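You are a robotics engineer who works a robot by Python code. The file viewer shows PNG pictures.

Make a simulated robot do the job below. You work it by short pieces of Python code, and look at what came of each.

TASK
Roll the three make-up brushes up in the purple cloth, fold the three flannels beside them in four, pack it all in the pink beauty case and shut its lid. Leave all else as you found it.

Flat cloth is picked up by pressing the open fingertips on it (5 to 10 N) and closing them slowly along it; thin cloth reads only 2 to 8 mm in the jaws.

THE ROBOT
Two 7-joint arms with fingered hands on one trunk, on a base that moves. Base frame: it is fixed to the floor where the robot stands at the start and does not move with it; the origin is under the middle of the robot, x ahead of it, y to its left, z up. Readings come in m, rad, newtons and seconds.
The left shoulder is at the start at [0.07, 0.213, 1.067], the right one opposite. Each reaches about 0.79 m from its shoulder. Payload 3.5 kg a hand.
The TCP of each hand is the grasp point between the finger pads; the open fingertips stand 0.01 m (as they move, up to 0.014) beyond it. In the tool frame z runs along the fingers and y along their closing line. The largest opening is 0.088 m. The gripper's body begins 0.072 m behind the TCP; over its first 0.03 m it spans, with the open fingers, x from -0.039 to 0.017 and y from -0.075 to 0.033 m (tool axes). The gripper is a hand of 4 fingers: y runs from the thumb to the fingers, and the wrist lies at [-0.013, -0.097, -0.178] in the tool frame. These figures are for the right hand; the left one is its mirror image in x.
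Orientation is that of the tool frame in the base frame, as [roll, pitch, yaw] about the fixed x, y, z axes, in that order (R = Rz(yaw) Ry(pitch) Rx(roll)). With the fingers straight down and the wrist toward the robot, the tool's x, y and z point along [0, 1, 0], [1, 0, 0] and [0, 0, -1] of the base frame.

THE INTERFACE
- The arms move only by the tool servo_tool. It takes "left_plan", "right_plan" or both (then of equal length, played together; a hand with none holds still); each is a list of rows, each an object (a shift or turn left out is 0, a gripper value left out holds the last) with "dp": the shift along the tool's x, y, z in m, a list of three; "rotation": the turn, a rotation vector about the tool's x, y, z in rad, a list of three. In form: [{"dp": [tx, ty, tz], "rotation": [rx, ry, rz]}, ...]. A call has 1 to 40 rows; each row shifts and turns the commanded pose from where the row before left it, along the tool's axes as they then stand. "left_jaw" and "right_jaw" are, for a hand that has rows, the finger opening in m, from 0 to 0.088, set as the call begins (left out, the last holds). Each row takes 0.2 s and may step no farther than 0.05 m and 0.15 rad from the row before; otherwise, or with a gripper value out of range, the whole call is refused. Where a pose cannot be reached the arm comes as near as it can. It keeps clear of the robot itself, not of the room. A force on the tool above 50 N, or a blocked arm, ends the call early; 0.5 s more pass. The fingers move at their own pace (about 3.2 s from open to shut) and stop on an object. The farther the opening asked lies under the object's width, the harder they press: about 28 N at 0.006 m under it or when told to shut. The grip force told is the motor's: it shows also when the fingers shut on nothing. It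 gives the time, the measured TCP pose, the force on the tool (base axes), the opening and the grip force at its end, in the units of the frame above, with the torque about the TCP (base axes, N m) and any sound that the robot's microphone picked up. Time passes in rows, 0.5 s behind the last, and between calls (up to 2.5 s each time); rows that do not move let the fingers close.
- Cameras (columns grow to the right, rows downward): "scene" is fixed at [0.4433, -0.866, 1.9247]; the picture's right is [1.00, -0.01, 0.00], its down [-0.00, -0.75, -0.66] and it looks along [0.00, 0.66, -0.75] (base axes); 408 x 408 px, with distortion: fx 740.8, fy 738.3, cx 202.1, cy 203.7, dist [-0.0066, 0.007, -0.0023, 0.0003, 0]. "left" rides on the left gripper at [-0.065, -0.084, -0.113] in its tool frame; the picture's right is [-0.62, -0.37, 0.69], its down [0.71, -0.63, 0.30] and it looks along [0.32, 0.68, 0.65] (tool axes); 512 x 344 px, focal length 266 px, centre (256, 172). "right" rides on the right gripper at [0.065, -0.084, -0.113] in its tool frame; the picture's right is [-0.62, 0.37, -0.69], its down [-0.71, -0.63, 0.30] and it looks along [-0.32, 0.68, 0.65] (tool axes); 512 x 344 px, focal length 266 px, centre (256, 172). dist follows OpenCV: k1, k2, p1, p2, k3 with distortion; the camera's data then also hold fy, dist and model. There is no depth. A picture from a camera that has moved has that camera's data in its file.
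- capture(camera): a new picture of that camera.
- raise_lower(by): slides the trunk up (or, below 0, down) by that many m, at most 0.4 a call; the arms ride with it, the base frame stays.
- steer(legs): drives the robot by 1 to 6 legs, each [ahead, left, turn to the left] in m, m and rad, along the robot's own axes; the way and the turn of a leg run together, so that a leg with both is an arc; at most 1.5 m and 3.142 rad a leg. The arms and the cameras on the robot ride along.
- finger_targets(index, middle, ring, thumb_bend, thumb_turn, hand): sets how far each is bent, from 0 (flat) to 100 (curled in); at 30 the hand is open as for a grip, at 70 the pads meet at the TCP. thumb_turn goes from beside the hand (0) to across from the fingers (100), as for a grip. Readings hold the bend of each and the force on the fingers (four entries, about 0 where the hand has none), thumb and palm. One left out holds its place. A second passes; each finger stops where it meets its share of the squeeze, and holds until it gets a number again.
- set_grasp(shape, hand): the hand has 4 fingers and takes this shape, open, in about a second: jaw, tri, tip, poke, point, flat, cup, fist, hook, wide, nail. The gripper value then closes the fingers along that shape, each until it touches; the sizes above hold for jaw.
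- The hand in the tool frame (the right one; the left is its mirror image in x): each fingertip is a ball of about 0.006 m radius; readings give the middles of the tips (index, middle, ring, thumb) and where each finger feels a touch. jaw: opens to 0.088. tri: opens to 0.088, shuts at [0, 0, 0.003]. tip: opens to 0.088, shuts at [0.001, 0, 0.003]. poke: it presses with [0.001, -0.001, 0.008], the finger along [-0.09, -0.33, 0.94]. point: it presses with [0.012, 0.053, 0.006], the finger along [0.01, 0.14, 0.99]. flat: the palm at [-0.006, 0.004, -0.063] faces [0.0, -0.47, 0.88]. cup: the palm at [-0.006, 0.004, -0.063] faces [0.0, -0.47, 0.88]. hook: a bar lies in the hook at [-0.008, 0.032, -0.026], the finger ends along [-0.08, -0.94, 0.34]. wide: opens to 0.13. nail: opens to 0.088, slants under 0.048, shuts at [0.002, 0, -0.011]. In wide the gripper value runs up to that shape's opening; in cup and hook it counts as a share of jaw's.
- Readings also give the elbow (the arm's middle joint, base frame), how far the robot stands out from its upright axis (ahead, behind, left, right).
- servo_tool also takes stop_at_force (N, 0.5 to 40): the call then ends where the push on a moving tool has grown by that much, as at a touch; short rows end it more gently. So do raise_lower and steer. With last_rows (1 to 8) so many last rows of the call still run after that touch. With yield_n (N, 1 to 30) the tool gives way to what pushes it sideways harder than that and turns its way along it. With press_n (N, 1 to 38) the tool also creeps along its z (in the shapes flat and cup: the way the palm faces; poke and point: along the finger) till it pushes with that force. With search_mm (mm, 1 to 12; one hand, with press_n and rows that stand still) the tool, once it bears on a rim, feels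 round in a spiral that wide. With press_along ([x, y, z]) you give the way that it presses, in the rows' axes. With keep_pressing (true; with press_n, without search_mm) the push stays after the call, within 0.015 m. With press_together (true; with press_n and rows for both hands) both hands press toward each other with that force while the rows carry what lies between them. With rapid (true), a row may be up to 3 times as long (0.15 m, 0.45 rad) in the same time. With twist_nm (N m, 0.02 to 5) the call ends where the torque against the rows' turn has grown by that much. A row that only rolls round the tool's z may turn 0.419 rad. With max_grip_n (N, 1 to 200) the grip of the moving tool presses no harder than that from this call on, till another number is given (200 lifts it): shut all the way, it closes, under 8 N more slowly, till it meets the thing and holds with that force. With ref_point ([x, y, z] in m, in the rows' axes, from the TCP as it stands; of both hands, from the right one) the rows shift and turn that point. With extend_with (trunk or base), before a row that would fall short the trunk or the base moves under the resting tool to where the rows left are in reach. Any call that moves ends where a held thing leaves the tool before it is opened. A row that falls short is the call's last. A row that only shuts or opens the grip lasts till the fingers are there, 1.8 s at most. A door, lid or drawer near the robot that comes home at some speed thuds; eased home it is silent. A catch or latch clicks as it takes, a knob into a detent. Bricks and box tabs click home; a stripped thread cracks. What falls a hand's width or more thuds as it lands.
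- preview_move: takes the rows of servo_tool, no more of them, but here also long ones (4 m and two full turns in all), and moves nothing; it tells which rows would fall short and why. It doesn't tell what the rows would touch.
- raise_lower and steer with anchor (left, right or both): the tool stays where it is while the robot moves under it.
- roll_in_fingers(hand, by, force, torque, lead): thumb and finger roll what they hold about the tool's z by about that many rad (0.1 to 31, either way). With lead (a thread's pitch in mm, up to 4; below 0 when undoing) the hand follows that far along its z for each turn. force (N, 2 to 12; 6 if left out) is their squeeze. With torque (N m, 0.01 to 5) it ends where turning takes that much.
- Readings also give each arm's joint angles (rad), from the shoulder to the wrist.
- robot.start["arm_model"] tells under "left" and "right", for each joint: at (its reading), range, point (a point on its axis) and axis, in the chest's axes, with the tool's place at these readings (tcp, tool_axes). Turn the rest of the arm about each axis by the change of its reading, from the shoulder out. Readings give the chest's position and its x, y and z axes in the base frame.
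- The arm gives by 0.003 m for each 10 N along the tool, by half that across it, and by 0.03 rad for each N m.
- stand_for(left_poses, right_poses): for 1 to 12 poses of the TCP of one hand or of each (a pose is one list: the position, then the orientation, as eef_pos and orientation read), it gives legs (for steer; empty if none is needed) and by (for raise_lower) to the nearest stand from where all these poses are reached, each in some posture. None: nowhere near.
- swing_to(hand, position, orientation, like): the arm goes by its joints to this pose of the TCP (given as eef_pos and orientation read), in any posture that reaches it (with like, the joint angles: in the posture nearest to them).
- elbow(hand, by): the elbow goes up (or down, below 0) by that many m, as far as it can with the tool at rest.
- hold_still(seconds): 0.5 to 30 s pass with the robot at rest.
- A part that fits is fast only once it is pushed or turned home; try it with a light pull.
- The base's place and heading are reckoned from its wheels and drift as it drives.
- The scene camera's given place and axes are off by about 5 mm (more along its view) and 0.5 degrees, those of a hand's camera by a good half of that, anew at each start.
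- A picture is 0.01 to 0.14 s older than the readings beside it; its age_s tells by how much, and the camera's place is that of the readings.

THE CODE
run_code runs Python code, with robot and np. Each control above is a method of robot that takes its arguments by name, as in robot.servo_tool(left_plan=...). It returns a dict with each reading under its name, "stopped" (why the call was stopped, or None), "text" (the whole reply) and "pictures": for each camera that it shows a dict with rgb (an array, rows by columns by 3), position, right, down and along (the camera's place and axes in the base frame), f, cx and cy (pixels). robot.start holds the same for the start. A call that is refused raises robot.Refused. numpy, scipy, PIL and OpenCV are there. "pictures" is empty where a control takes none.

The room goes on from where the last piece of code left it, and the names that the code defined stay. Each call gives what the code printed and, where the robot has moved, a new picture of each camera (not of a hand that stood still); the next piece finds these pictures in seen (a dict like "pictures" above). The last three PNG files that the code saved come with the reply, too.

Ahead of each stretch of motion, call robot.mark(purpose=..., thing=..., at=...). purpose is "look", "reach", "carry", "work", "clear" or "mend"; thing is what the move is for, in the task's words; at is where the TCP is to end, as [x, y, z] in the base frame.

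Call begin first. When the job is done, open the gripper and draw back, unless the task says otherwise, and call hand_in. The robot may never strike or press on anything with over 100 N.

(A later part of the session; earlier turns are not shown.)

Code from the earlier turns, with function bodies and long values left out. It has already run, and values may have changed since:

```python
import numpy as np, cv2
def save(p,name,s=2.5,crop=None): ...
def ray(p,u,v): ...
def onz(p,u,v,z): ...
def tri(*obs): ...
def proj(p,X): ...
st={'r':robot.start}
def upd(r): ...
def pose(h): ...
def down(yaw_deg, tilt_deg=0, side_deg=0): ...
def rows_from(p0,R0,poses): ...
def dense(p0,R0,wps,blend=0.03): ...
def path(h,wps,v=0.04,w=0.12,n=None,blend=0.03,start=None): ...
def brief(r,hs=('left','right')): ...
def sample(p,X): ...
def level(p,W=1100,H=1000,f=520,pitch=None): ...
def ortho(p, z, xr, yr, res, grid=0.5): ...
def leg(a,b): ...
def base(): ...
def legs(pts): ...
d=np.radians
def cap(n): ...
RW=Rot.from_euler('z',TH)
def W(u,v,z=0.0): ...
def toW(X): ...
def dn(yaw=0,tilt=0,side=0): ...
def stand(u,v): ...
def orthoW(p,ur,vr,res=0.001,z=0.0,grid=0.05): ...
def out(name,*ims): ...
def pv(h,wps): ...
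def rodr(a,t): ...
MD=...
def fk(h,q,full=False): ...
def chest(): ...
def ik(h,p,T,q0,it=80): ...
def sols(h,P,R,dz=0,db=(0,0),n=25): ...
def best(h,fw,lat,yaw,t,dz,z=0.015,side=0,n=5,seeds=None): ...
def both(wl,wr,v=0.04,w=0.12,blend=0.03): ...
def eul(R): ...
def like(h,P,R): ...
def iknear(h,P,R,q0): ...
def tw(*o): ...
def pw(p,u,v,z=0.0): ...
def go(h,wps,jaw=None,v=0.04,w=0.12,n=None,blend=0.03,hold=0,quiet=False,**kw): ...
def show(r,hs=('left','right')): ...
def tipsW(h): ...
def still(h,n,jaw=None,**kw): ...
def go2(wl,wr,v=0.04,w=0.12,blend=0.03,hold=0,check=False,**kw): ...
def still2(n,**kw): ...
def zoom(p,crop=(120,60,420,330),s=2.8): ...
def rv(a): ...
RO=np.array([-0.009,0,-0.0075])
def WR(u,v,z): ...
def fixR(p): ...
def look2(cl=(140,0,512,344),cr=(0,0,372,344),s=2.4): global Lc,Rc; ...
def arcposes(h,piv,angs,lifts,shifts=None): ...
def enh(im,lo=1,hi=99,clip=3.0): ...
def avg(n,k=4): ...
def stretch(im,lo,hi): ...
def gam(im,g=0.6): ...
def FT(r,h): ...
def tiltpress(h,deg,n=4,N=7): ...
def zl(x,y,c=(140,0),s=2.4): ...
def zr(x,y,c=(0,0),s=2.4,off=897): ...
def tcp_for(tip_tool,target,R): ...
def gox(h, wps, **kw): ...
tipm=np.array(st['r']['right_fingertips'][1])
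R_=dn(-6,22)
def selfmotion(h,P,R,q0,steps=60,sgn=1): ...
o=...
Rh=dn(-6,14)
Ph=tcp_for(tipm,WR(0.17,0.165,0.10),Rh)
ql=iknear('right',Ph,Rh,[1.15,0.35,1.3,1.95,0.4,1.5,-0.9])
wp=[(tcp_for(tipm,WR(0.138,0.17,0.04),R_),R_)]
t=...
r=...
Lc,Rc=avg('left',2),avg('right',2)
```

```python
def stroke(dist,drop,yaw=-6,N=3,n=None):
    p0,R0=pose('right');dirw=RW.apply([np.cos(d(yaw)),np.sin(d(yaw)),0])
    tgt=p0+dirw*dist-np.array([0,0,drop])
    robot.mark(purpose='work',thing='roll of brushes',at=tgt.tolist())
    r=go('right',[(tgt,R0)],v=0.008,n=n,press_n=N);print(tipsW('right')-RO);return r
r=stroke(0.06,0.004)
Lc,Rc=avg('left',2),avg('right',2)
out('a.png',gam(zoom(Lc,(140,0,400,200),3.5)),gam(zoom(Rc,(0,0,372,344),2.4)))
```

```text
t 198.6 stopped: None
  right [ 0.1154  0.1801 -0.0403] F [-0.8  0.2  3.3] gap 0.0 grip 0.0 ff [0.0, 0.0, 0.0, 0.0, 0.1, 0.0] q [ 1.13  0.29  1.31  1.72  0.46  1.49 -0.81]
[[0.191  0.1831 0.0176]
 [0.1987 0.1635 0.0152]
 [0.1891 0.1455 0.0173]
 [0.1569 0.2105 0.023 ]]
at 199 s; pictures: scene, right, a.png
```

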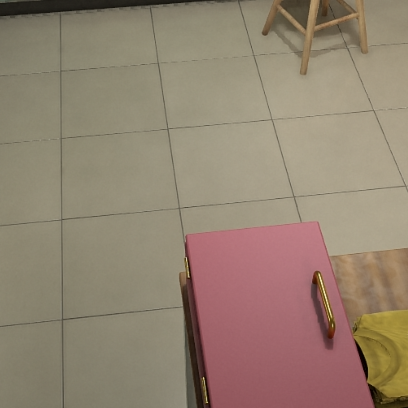

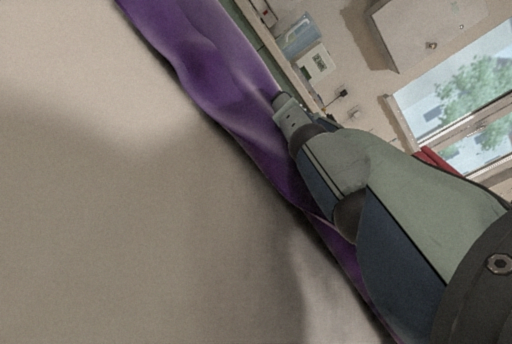

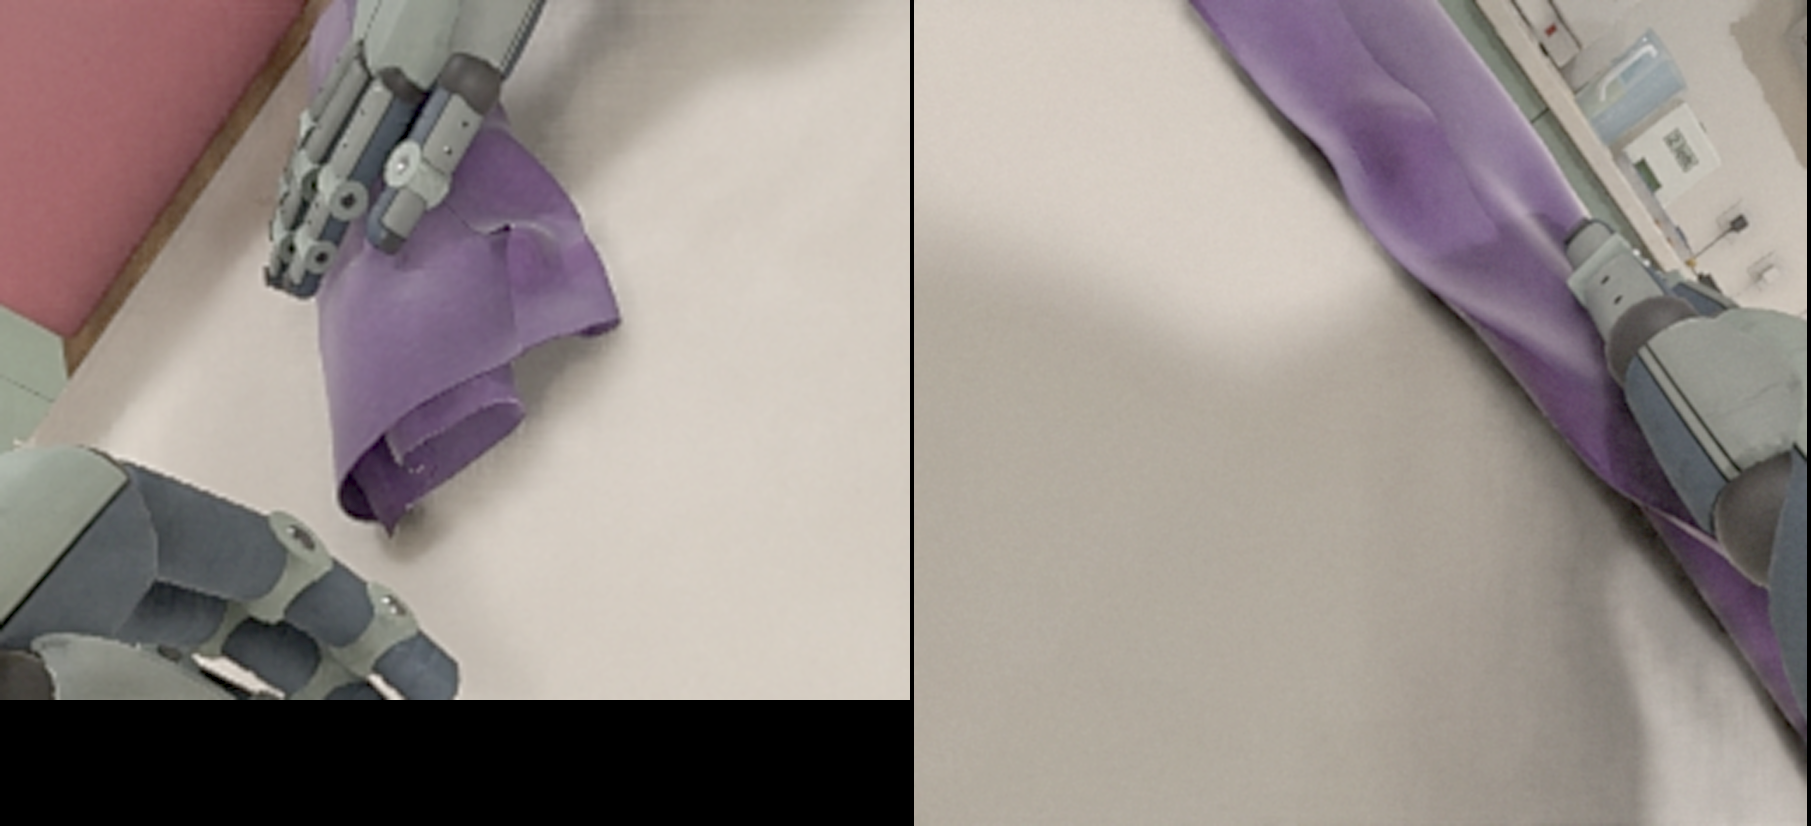

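```python
out('b.png',gam(orthoW(Lc,(0.03,0.3),(0.0,0.34),0.0004,0.012)))
print(toW(Rc['position']))
```

```text
[0.0109 0.2568 0.0403]
at 199 s; pictures: b.png
```

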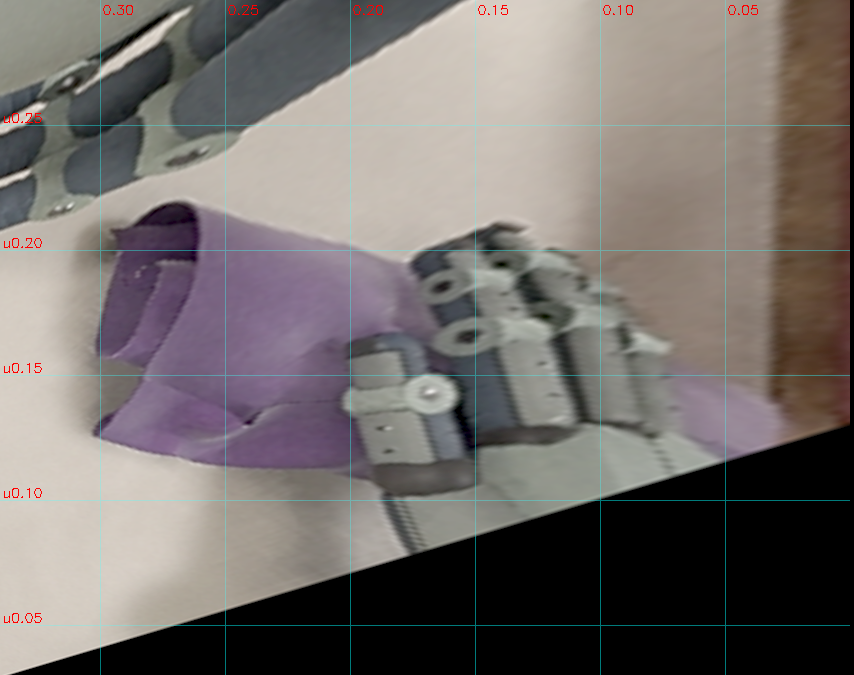

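```python
p0,R0=pose('right');tgt=p0+RW.apply([-0.058,0.006,0])+np.array([0,0,0.007])
robot.mark(purpose='mend',thing='roll of brushes',at=tgt.tolist())
r=go('right',[(tgt,R0)],v=0.007,press_n=2.5);print(tipsW('right')-RO)
Lc,Rc=avg('left',3),avg('right',2)
out('a.png',gam(zoom(Lc,(140,0,400,200),3.5)),gam(orthoW(Lc,(0.0,0.27),(0.0,0.34),0.0004,0.012)))
```

```text
t 201.1 stopped: None
  right [ 0.057   0.1857 -0.0361] F [1.  0.1 0.9] gap 0.0807 grip 0.0 ff [0.1, 0.1, 0.0, 0.0, 0.1, 0.0] q [ 1.03  0.3   1.34  1.88  0.46  1.69 -0.83]
[[0.1331 0.1889 0.0204]
 [0.1408 0.1693 0.0189]
 [0.1312 0.1512 0.0211]
 [0.0986 0.2171 0.0253]]
at 201 s; pictures: scene, right, a.png
```

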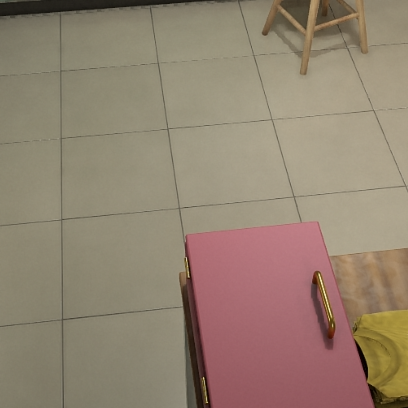

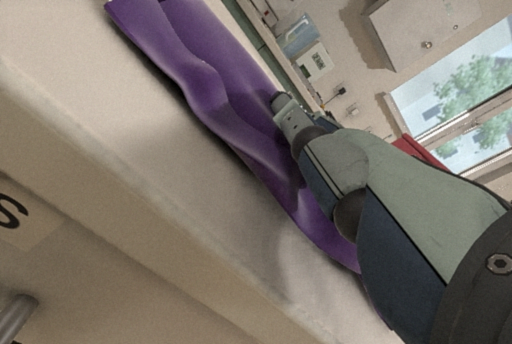

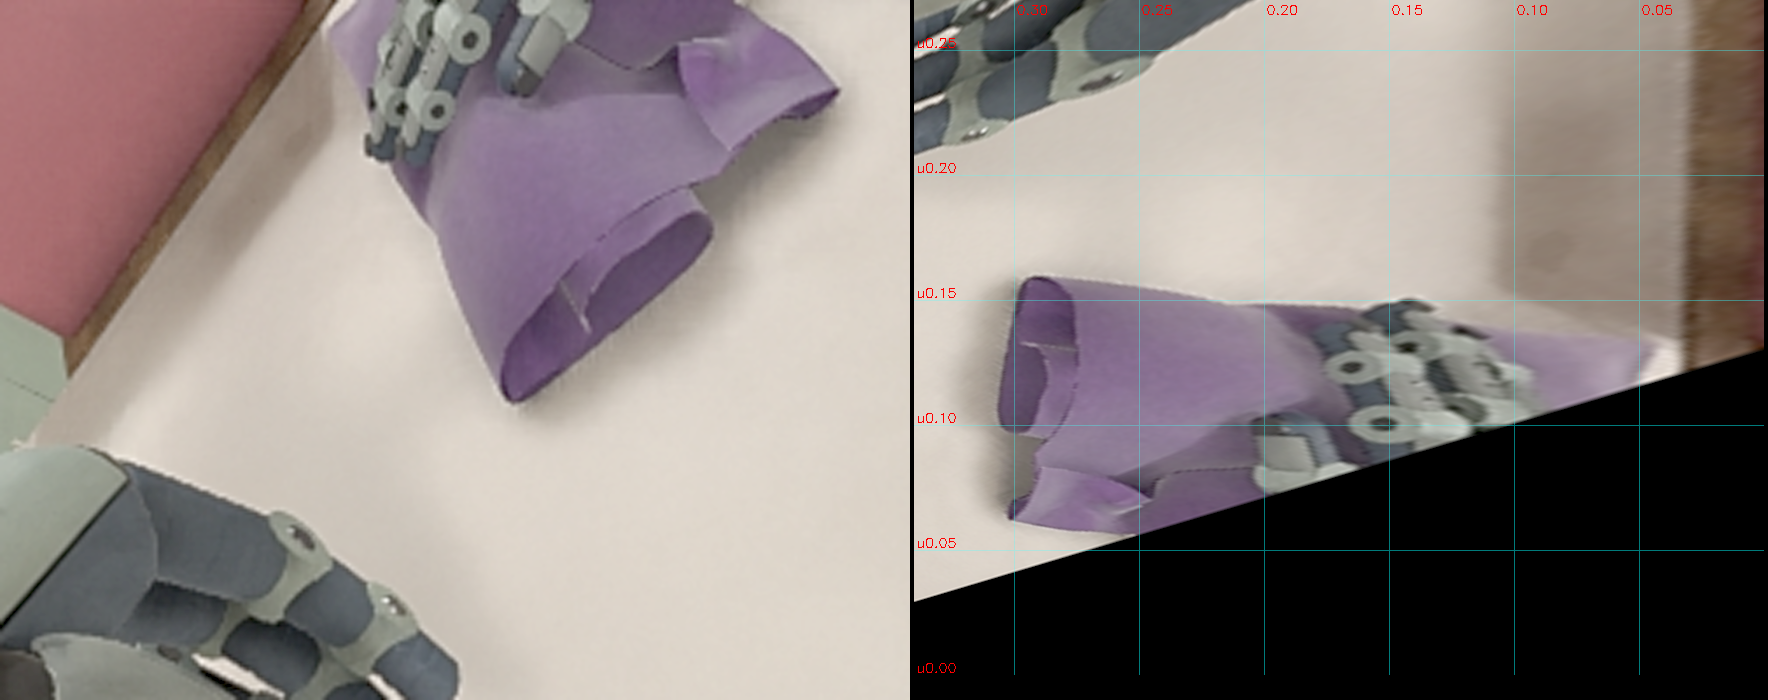

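```python
robot.mark(purpose='reach',thing='purple cloth',at=WR(0.106,0.172,0.012).tolist())
r=gox('right',[(WR(0.075,0.183,0.02),dn(-6,16)),(WR(0.106,0.176,0.06),dn(-6,-1))],v=0.03,blend=0.01)
r=upd(robot.set_grasp(shape='wide',hand='right'));print(r['right_fingertips'])
r=go('right',[(WR(0.106,0.174,0.04),dn(-6,-1))],jaw=0.056,n=4,hold=8);print(r['right_fingertips'],tipsW('right')-RO)
Lc,Rc=avg('left',3),avg('right',3)
out('a.png',gam(zoom(Lc,(180,0,400,200),4)),gam(zoom(Rc,(0,0,372,344),2.4)))
out('b.png',gam(orthoW(Lc,(0.0,0.26),(0.0,0.34),0.0004,0.012)),gam(orthoW(Rc,(0.0,0.26),(0.0,0.34),0.0004,0.012)))
```

```text
t 202.7 stopped: None
  right [0.0969 0.176  0.0526] F [-0.1  0.4  0.3] gap 0.0807 grip 0.1 ff [0.0, 0.0, 0.0, 0.0, 0.0, 0.0] q [ 0.48  0.08  2.47  1.9   0.32  1.79 -2.05]
[[0.0052, 0.0711, -0.0117], [-0.0085, 0.0707, -0.011], [-0.0233, 0.0721, -0.0143], [0.0092, -0.0611, -0.0067]]
t 206.7 stopped: None
  right [0.0971 0.1743 0.0319] F [ 0.1 -0.2  0. ] gap 0.0567 grip 0.1 ff [0.0, 0.0, 0.0, 0.0, 0.0, 0.1] q [ 0.49  0.15  2.39  1.89  0.21  1.73 -2.08]
[[0.005, 0.033, 0.0048], [-0.0084, 0.0329, 0.003], [-0.0226, 0.0331, -0.0006], [-0.0002, -0.0352, 0.0028]] [[0.1393 0.176  0.034 ]
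 [0.1379 0.1626 0.0357]
 [0.1368 0.1485 0.0393]
 [0.071  0.1777 0.0373]]
at 207 s; pictures: scene, right, a.png, b.png
```

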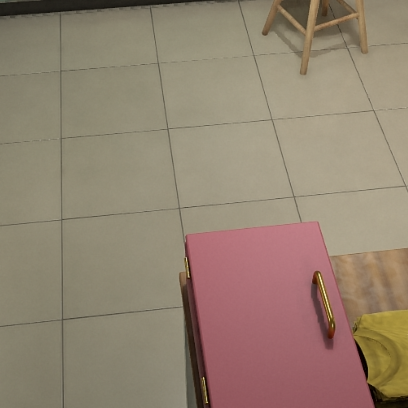

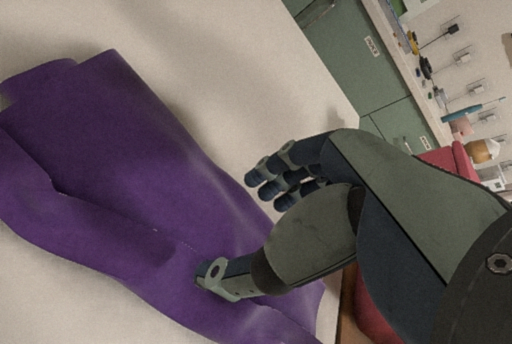

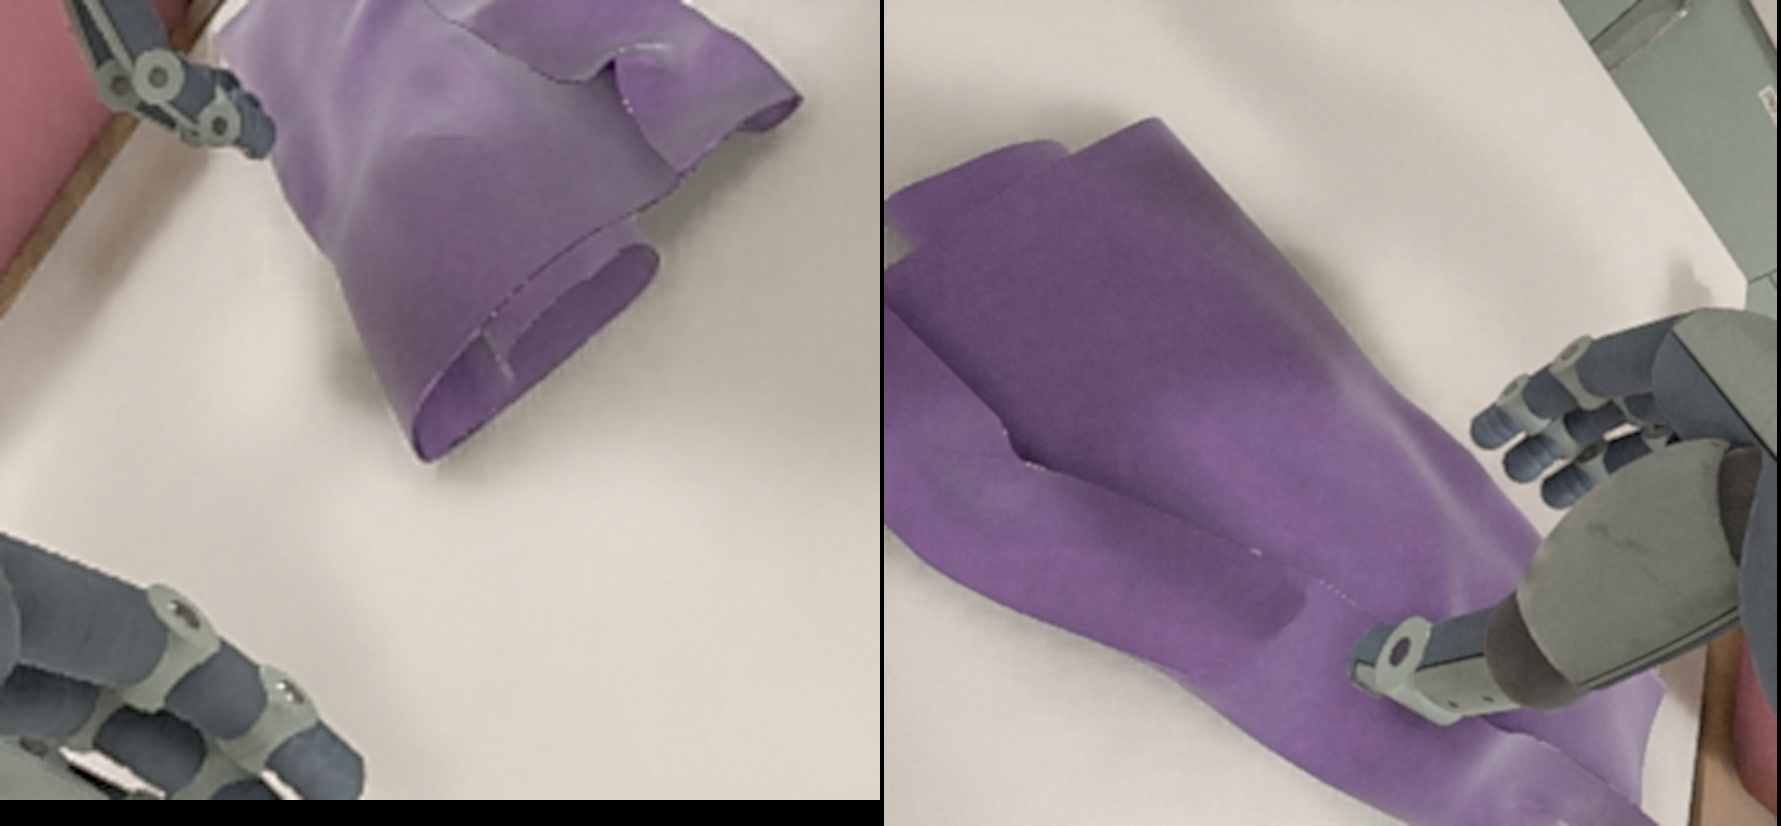

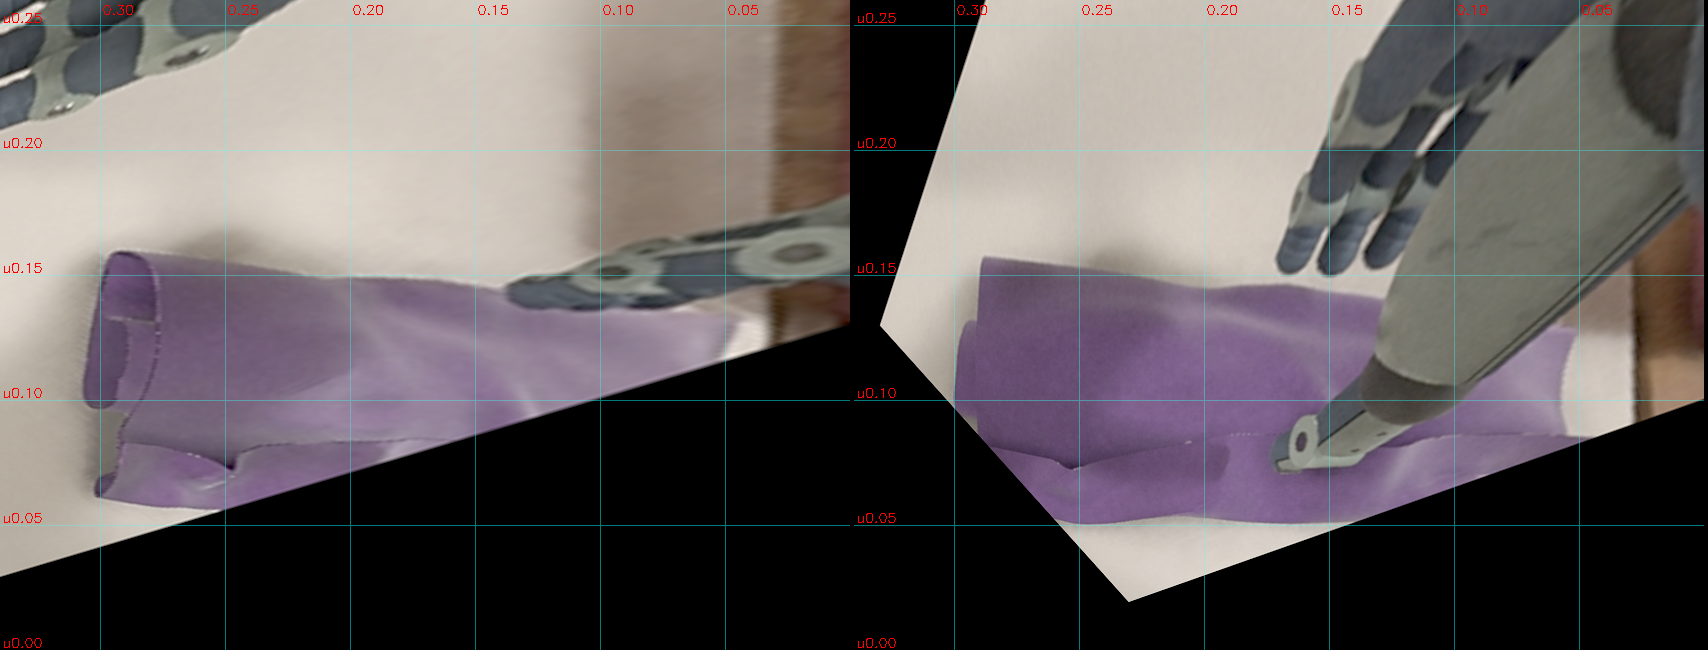

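```python
def cop(r,h,F0,T0):
    F1,T1=FT(r,h);F=F1-F0;T=T1-T0
    return F.round(1),round(float(-(T[1]+0.009*F[0])/F[2]),4),round(float((T[0]-0.009*F[1])/F[2]),4)
F0,T0=FT(st['r'],'right')
r=go('right',[(WR(0.105,0.174,0.007),dn(-6,-0.5))],v=0.005,stop_at_force=3)
r=still('right',4,press_n=7);print(tipsW('right')-RO,cop(r,'right',F0,T0))
Lc,Rc=avg('left',2),avg('right',2)
out('a.png',gam(zoom(Lc,(180,0,400,200),4)),gam(zoom(Rc,(0,0,372,344),2.4)))
```

```text
t 208.9 stopped: stopped in row 8 (right hand): the force on the tool changed by as much as was asked; the commanded pose now lies on the row's line, as far along as the tool got
  right [0.0961 0.1736 0.0043] F [0.2 0.1 0.4] gap 0.0556 grip 0.1 ff [0.0, 0.0, 0.0, 0.0, 0.0, 0.0] q [ 0.49  0.2   2.31  1.85  0.2   1.65 -2.01]
t 210.2 stopped: None
  right [0.0967 0.1739 0.0032] F [ 0.3 -0.3  8.2] gap 0.057 grip 9.2 ff [0.1, 0.0, 0.0, 0.0, 0.0, 0.0] q [ 0.5   0.21  2.3   1.84  0.2   1.64 -2.  ]
[[0.1401 0.1751 0.0071]
 [0.139  0.1614 0.0078]
 [0.1357 0.1475 0.0103]
 [0.0715 0.1773 0.0073]] (array([ 0.2, -0.1,  8.2]), -0.0129, -0.0032)
at 211 s; pictures: scene, right, a.png
```

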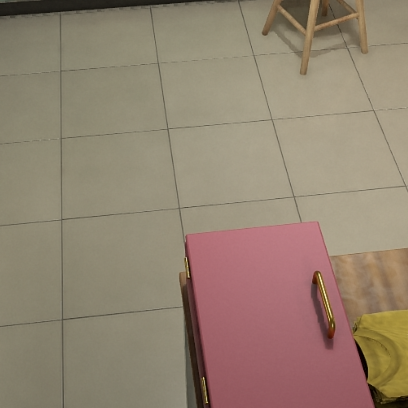

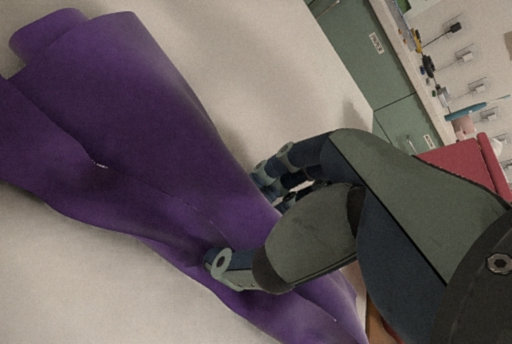

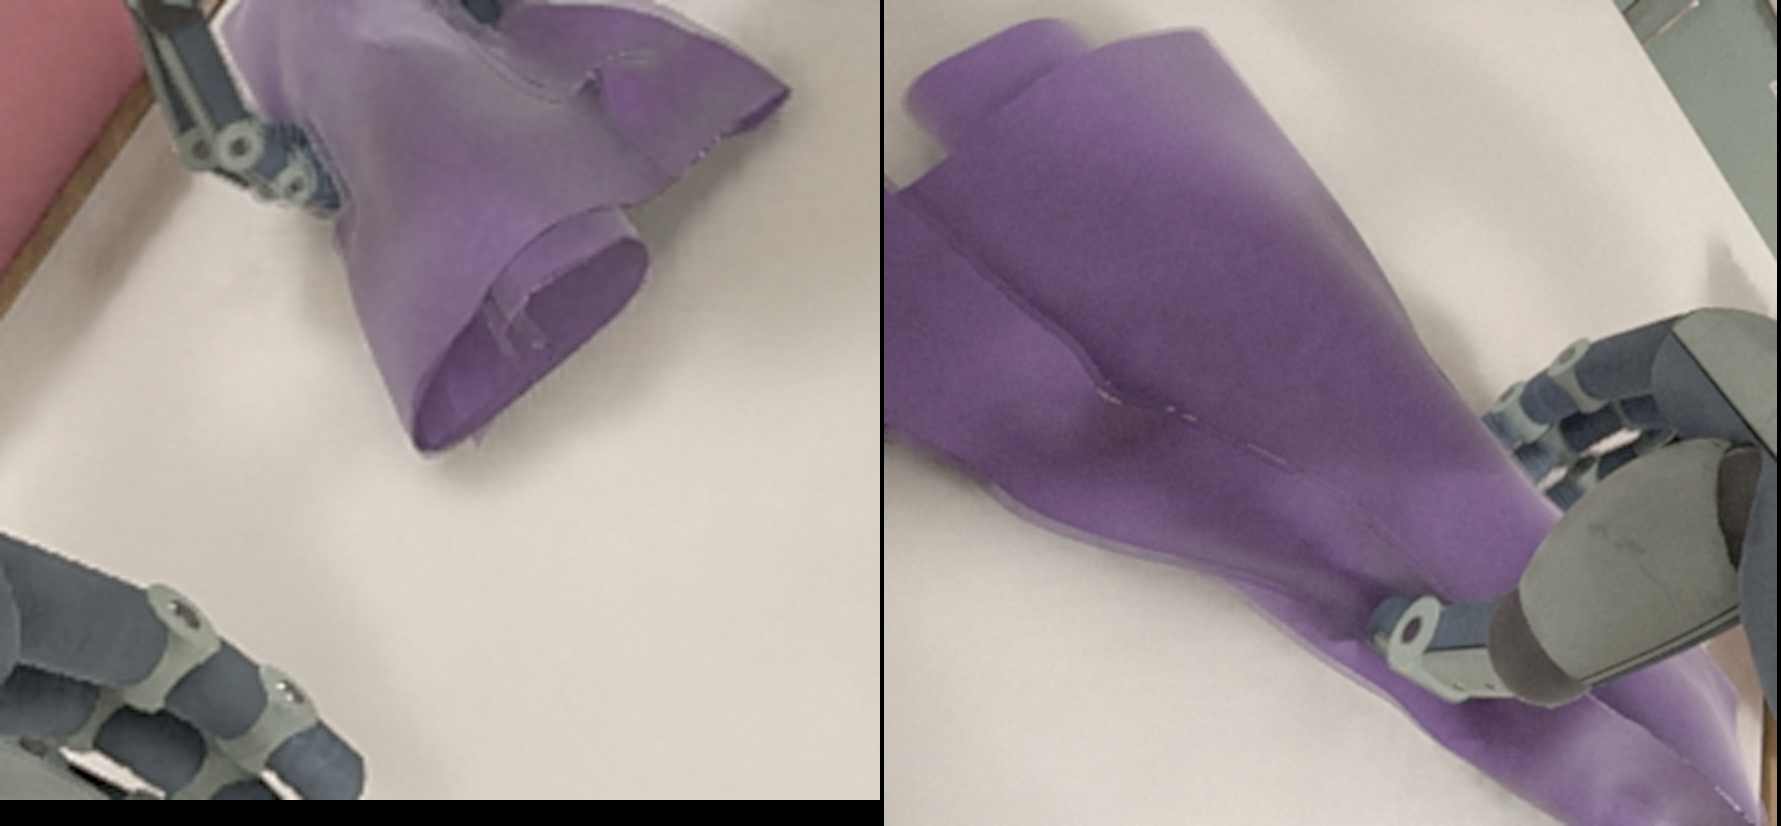

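```python
robot.mark(purpose='work',thing='purple cloth',at=pose('right')[0].tolist())
rows=[{'rotation':[np.radians(1.6),0,0]}]+[{'dp':[0,0,0]}]*10
r=upd(robot.servo_tool(right_plan=rows,press_n=6,right_jaw=0.102));show(r,['right']);print(tipsW('right')-RO,cop(r,'right',F0,T0))
Lc,Rc=cap('left'),avg('right',2)
out('a.png',gam(zoom(Lc,(180,0,400,200),4)),gam(zoom(Rc,(0,0,372,344),2.4)))
out('b.png',gam(orthoW(Lc,(0.0,0.26),(0.0,0.34),0.0004,0.008)),gam(orthoW(Rc,(0.0,0.26),(0.0,0.34),0.0004,0.008)))
```

```text
t 213.4 stopped: None
  right [ 0.097   0.1735 -0.0016] F [ 1.1 -0.8  6.7] gap 0.1037 grip 0.0 ff [0.0, 4.0, 0.0, 0.0, 0.1, 0.1] q [ 0.48  0.2   2.31  1.83  0.2   1.63 -2.01]
[[0.1624 0.1727 0.0066]
 [0.1642 0.1575 0.006 ]
 [0.1603 0.1446 0.0084]
 [0.0493 0.1796 0.0102]] (array([ 1. , -0.6,  6.7]), 0.0634, -0.0224)
at 213 s; pictures: scene, right, a.png, b.png
```

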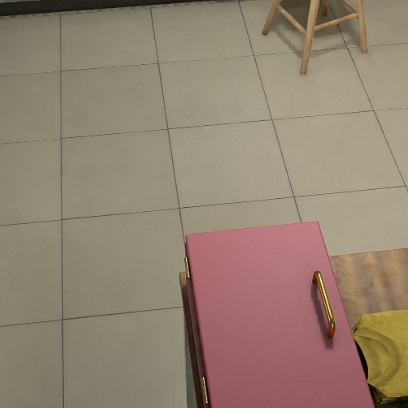

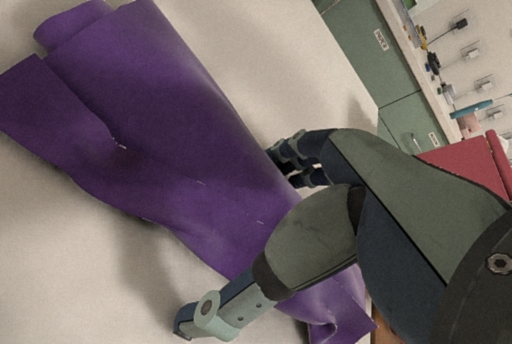

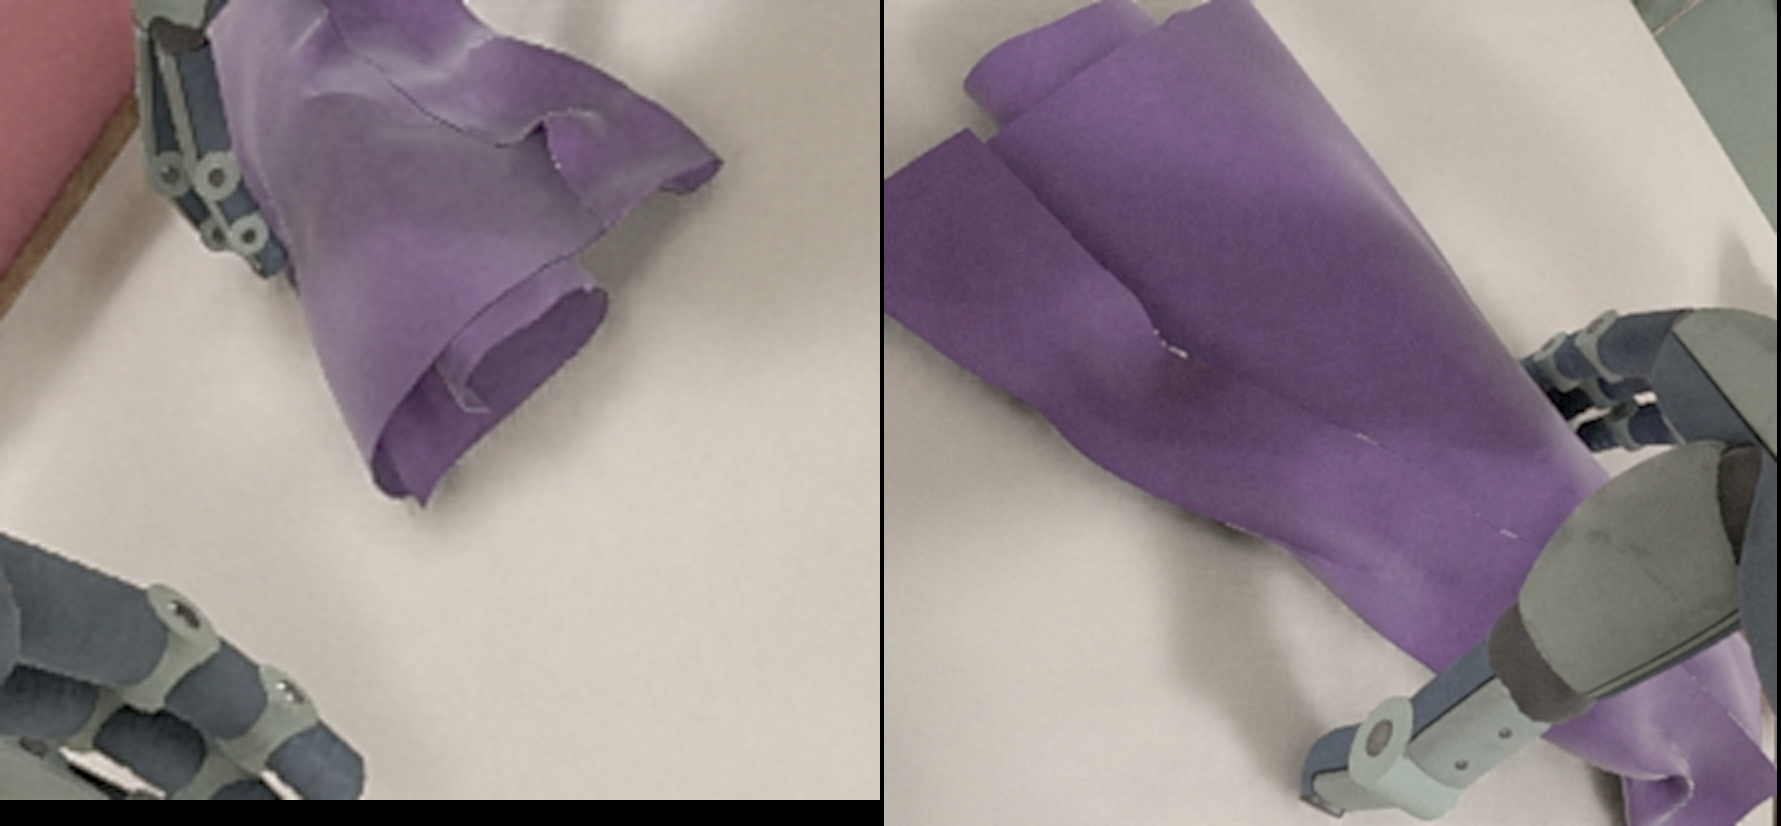

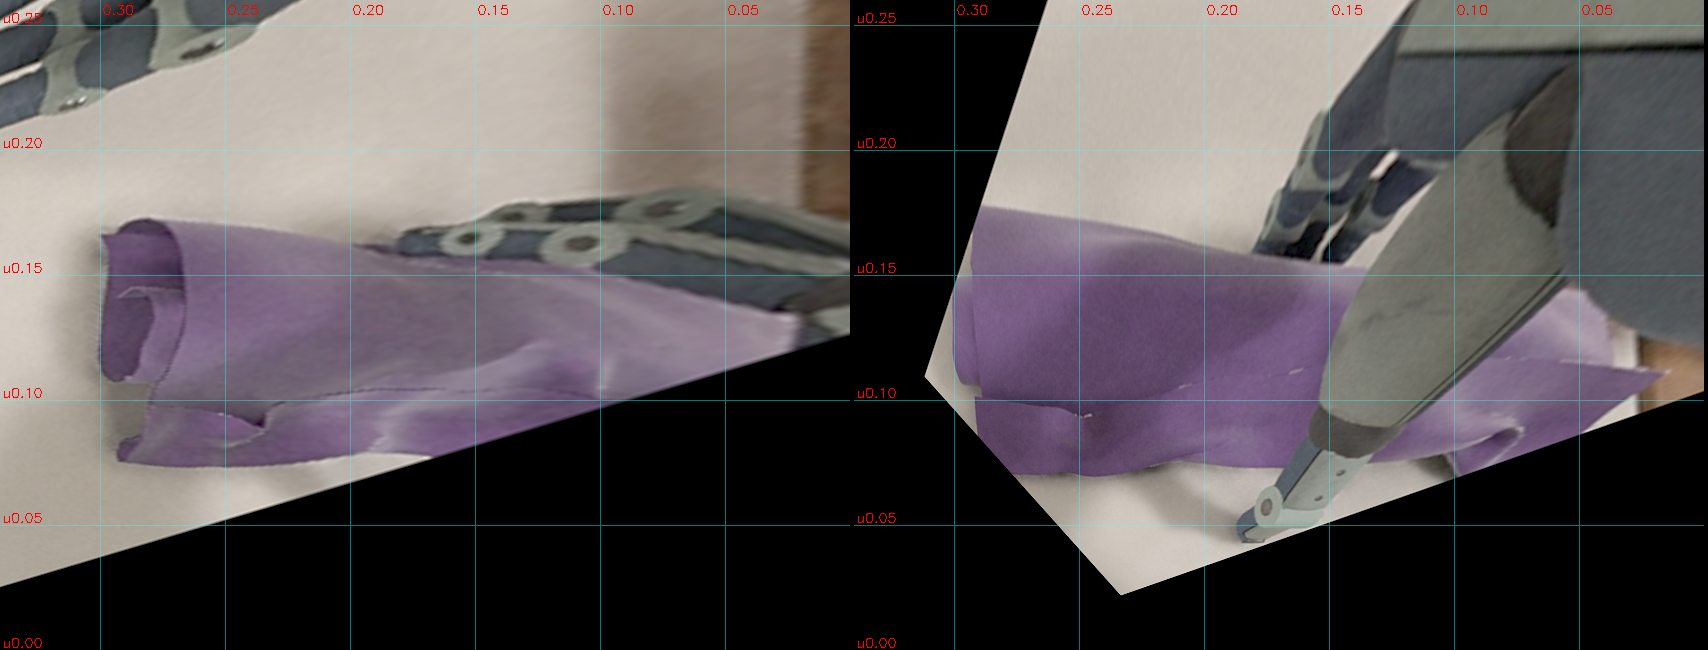

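```python
robot.mark(purpose='mend',thing='purple cloth',at=WR(0.092,0.178,0.012).tolist())
r=gox('right',[(WR(0.108,0.174,0.05),dn(-6,0))],v=0.025,jaw=0.06)
wl=[(W(0.18,0.25,0.07),dn(-80,3)),(W(0.156,0.183,0.04),dn(-75,0))]
wr=[(WR(0.088,0.172,0.045),dn(4,2))]
pl=both(wl,wr,v=0.022);print(len(pl['left_plan']),robot.preview_move(**pl)['text'])
```

```text
t 214.6 stopped: None
  right [0.0986 0.174  0.0388] F [ 0.1 -0.   0.2] gap 0.0667 grip 0.0 ff [0.0, 0.1, 0.1, 0.1, 0.0, 0.0] q [ 0.5   0.14  2.4   1.89  0.22  1.75 -2.09]
12 every row is in reach
left fingertips at the last pose, as now bent (base frame): [[0.683, -0.587, 0.88], [0.67, -0.593, 0.88], [0.657, -0.598, 0.883], [0.693, -0.624, 0.881]]
right fingertips at the last pose, as now bent (base frame): [[0.724, -0.597, 0.878], [0.721, -0.583, 0.877], [0.719, -0.569, 0.881], [0.797, -0.578, 0.876]]
at 215 s; pictures: scene, right
```

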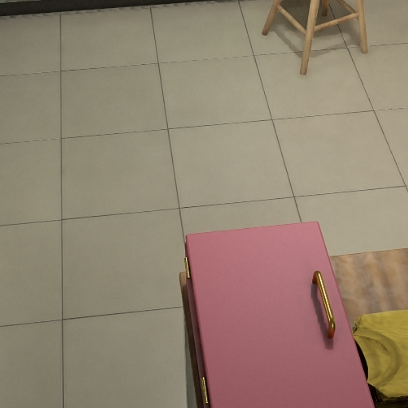

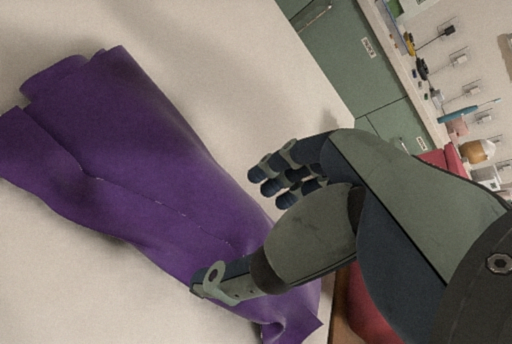

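```python
import inspect
look2()
```

```text
at 215 s; pictures: a.png
```

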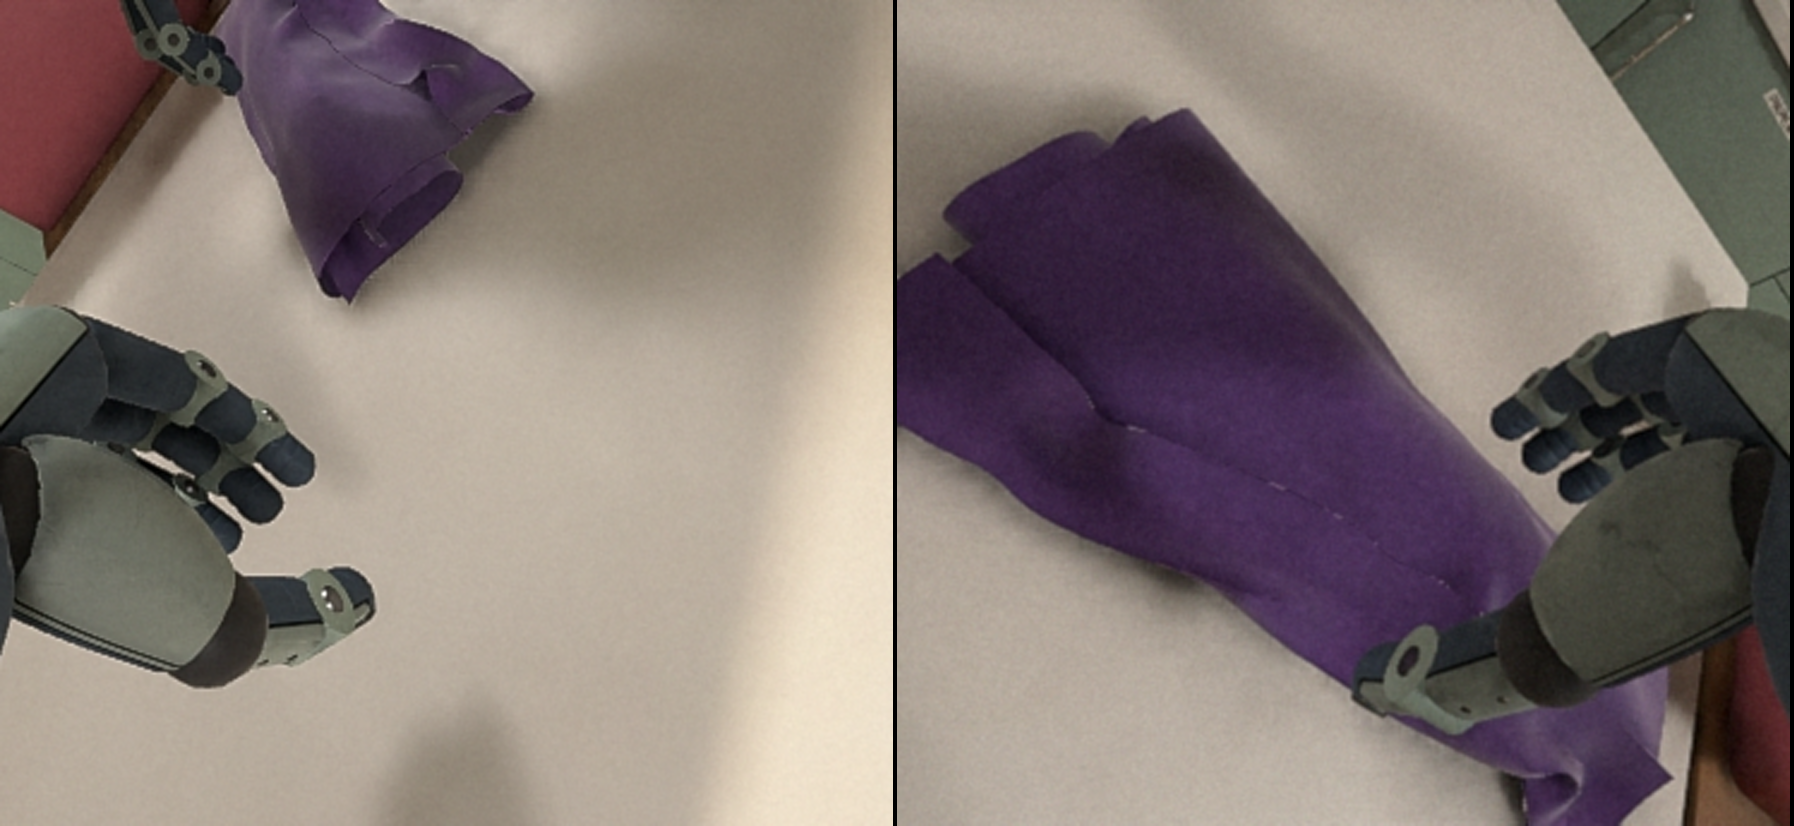

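```python
Rc=avg('right',4);Lc=avg('left',4)
print(tipsW('right')-RO, st['r']['right_fingertips'])
p0,R0=pose('right');print(toW(p0)-RO, (RW.inv()*R0).as_matrix().round(3))
a=orthoW(Rc,(0.0,0.24),(0.0,0.34),0.0004,0.005,0.02)
b=orthoW(Rc,(0.0,0.24),(0.0,0.34),0.0004,0.015,0.02)
out('a.png',gam(a),gam(b))
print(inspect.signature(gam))
```

```text
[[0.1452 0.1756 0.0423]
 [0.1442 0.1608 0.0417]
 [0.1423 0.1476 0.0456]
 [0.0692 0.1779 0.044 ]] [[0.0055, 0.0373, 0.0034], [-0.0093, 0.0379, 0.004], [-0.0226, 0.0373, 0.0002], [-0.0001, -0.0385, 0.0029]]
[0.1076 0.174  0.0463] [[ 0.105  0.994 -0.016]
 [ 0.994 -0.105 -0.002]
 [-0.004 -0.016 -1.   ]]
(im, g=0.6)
at 215 s; pictures: a.png
```

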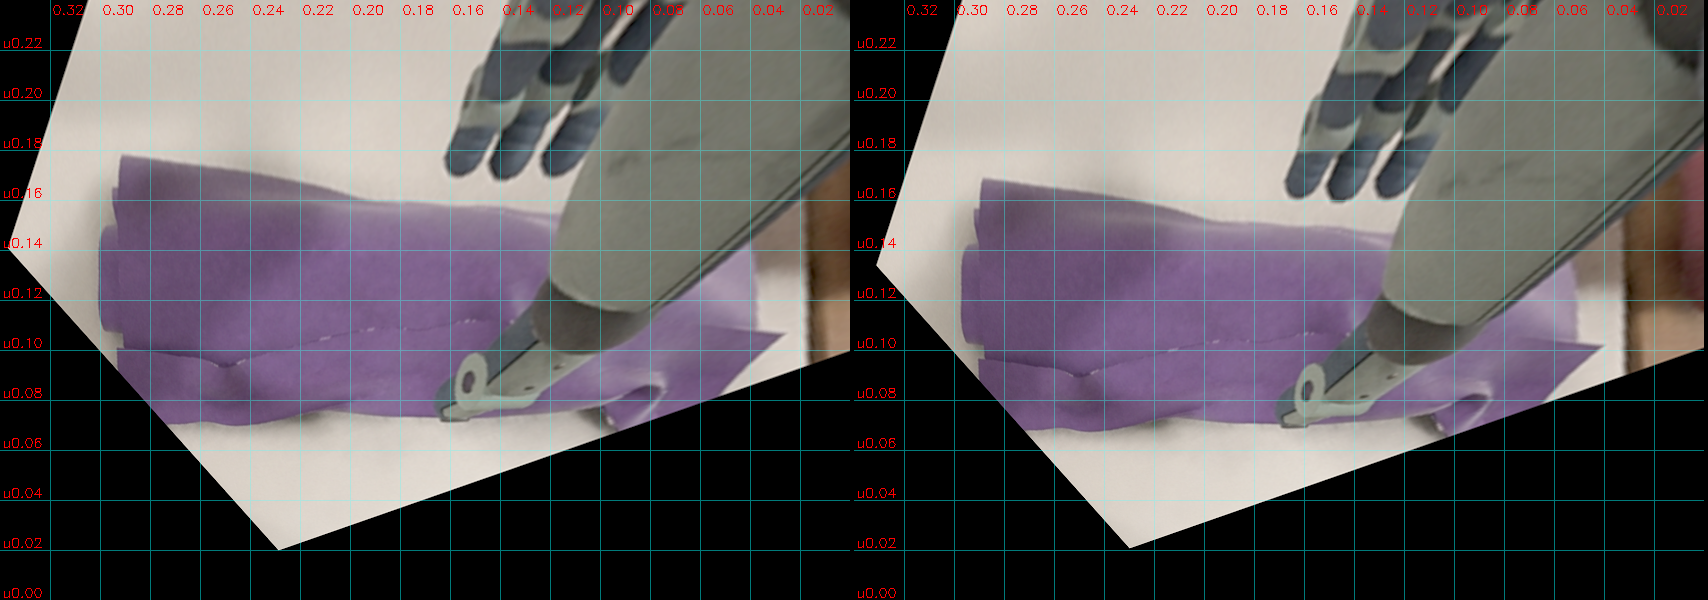

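```python
robot.mark(purpose='reach',thing='purple cloth',at=WR(0.117,0.176,0.011).tolist())
F0,T0=FT(st['r'],'right')
r=go('right',[(WR(0.117,0.176,0.028),dn(-6,-1.5))],jaw=0.047,v=0.01,hold=1)
print(tipsW('right')-RO)
F0,T0=FT(r,'right')
r=go('right',[(WR(0.117,0.176,0.006),dn(-6,-1.5))],v=0.005,stop_at_force=2.5)
print(cop(r,'right',F0,T0));print(tipsW('right')-RO)
look2()
```

```text
t 216.0 stopped: None
  right [0.1077 0.1755 0.0211] F [-0.  -0.2  0.2] gap 0.0478 grip 0.0 ff [0.0, 0.0, 0.0, 0.0, 0.1, 0.1] q [ 0.51  0.14  2.37  1.82  0.21  1.69 -2.06]
[[0.1468 0.1774 0.0242]
 [0.1453 0.163  0.0252]
 [0.1441 0.1499 0.0277]
 [0.0855 0.1789 0.0269]]
t 217.1 stopped: stopped in row 3 (right hand): the force on the tool changed by as much as was asked; the commanded pose now lies on the row's line, as far along as the tool got
  right [0.1078 0.1763 0.0199] F [ 0.4 -0.1  0.4] gap 0.0481 grip 0.0 ff [0.1, 0.0, 0.0, 0.1, 0.0, 0.0] q [ 0.51  0.14  2.38  1.82  0.21  1.68 -2.07]
(array([0.4, 0.1, 0.2]), -0.1929, -0.1863)
[[0.1467 0.1782 0.0237]
 [0.1455 0.1639 0.024 ]
 [0.1443 0.1508 0.0264]
 [0.0856 0.1796 0.0257]]
at 217 s; pictures: scene, right, a.png
```

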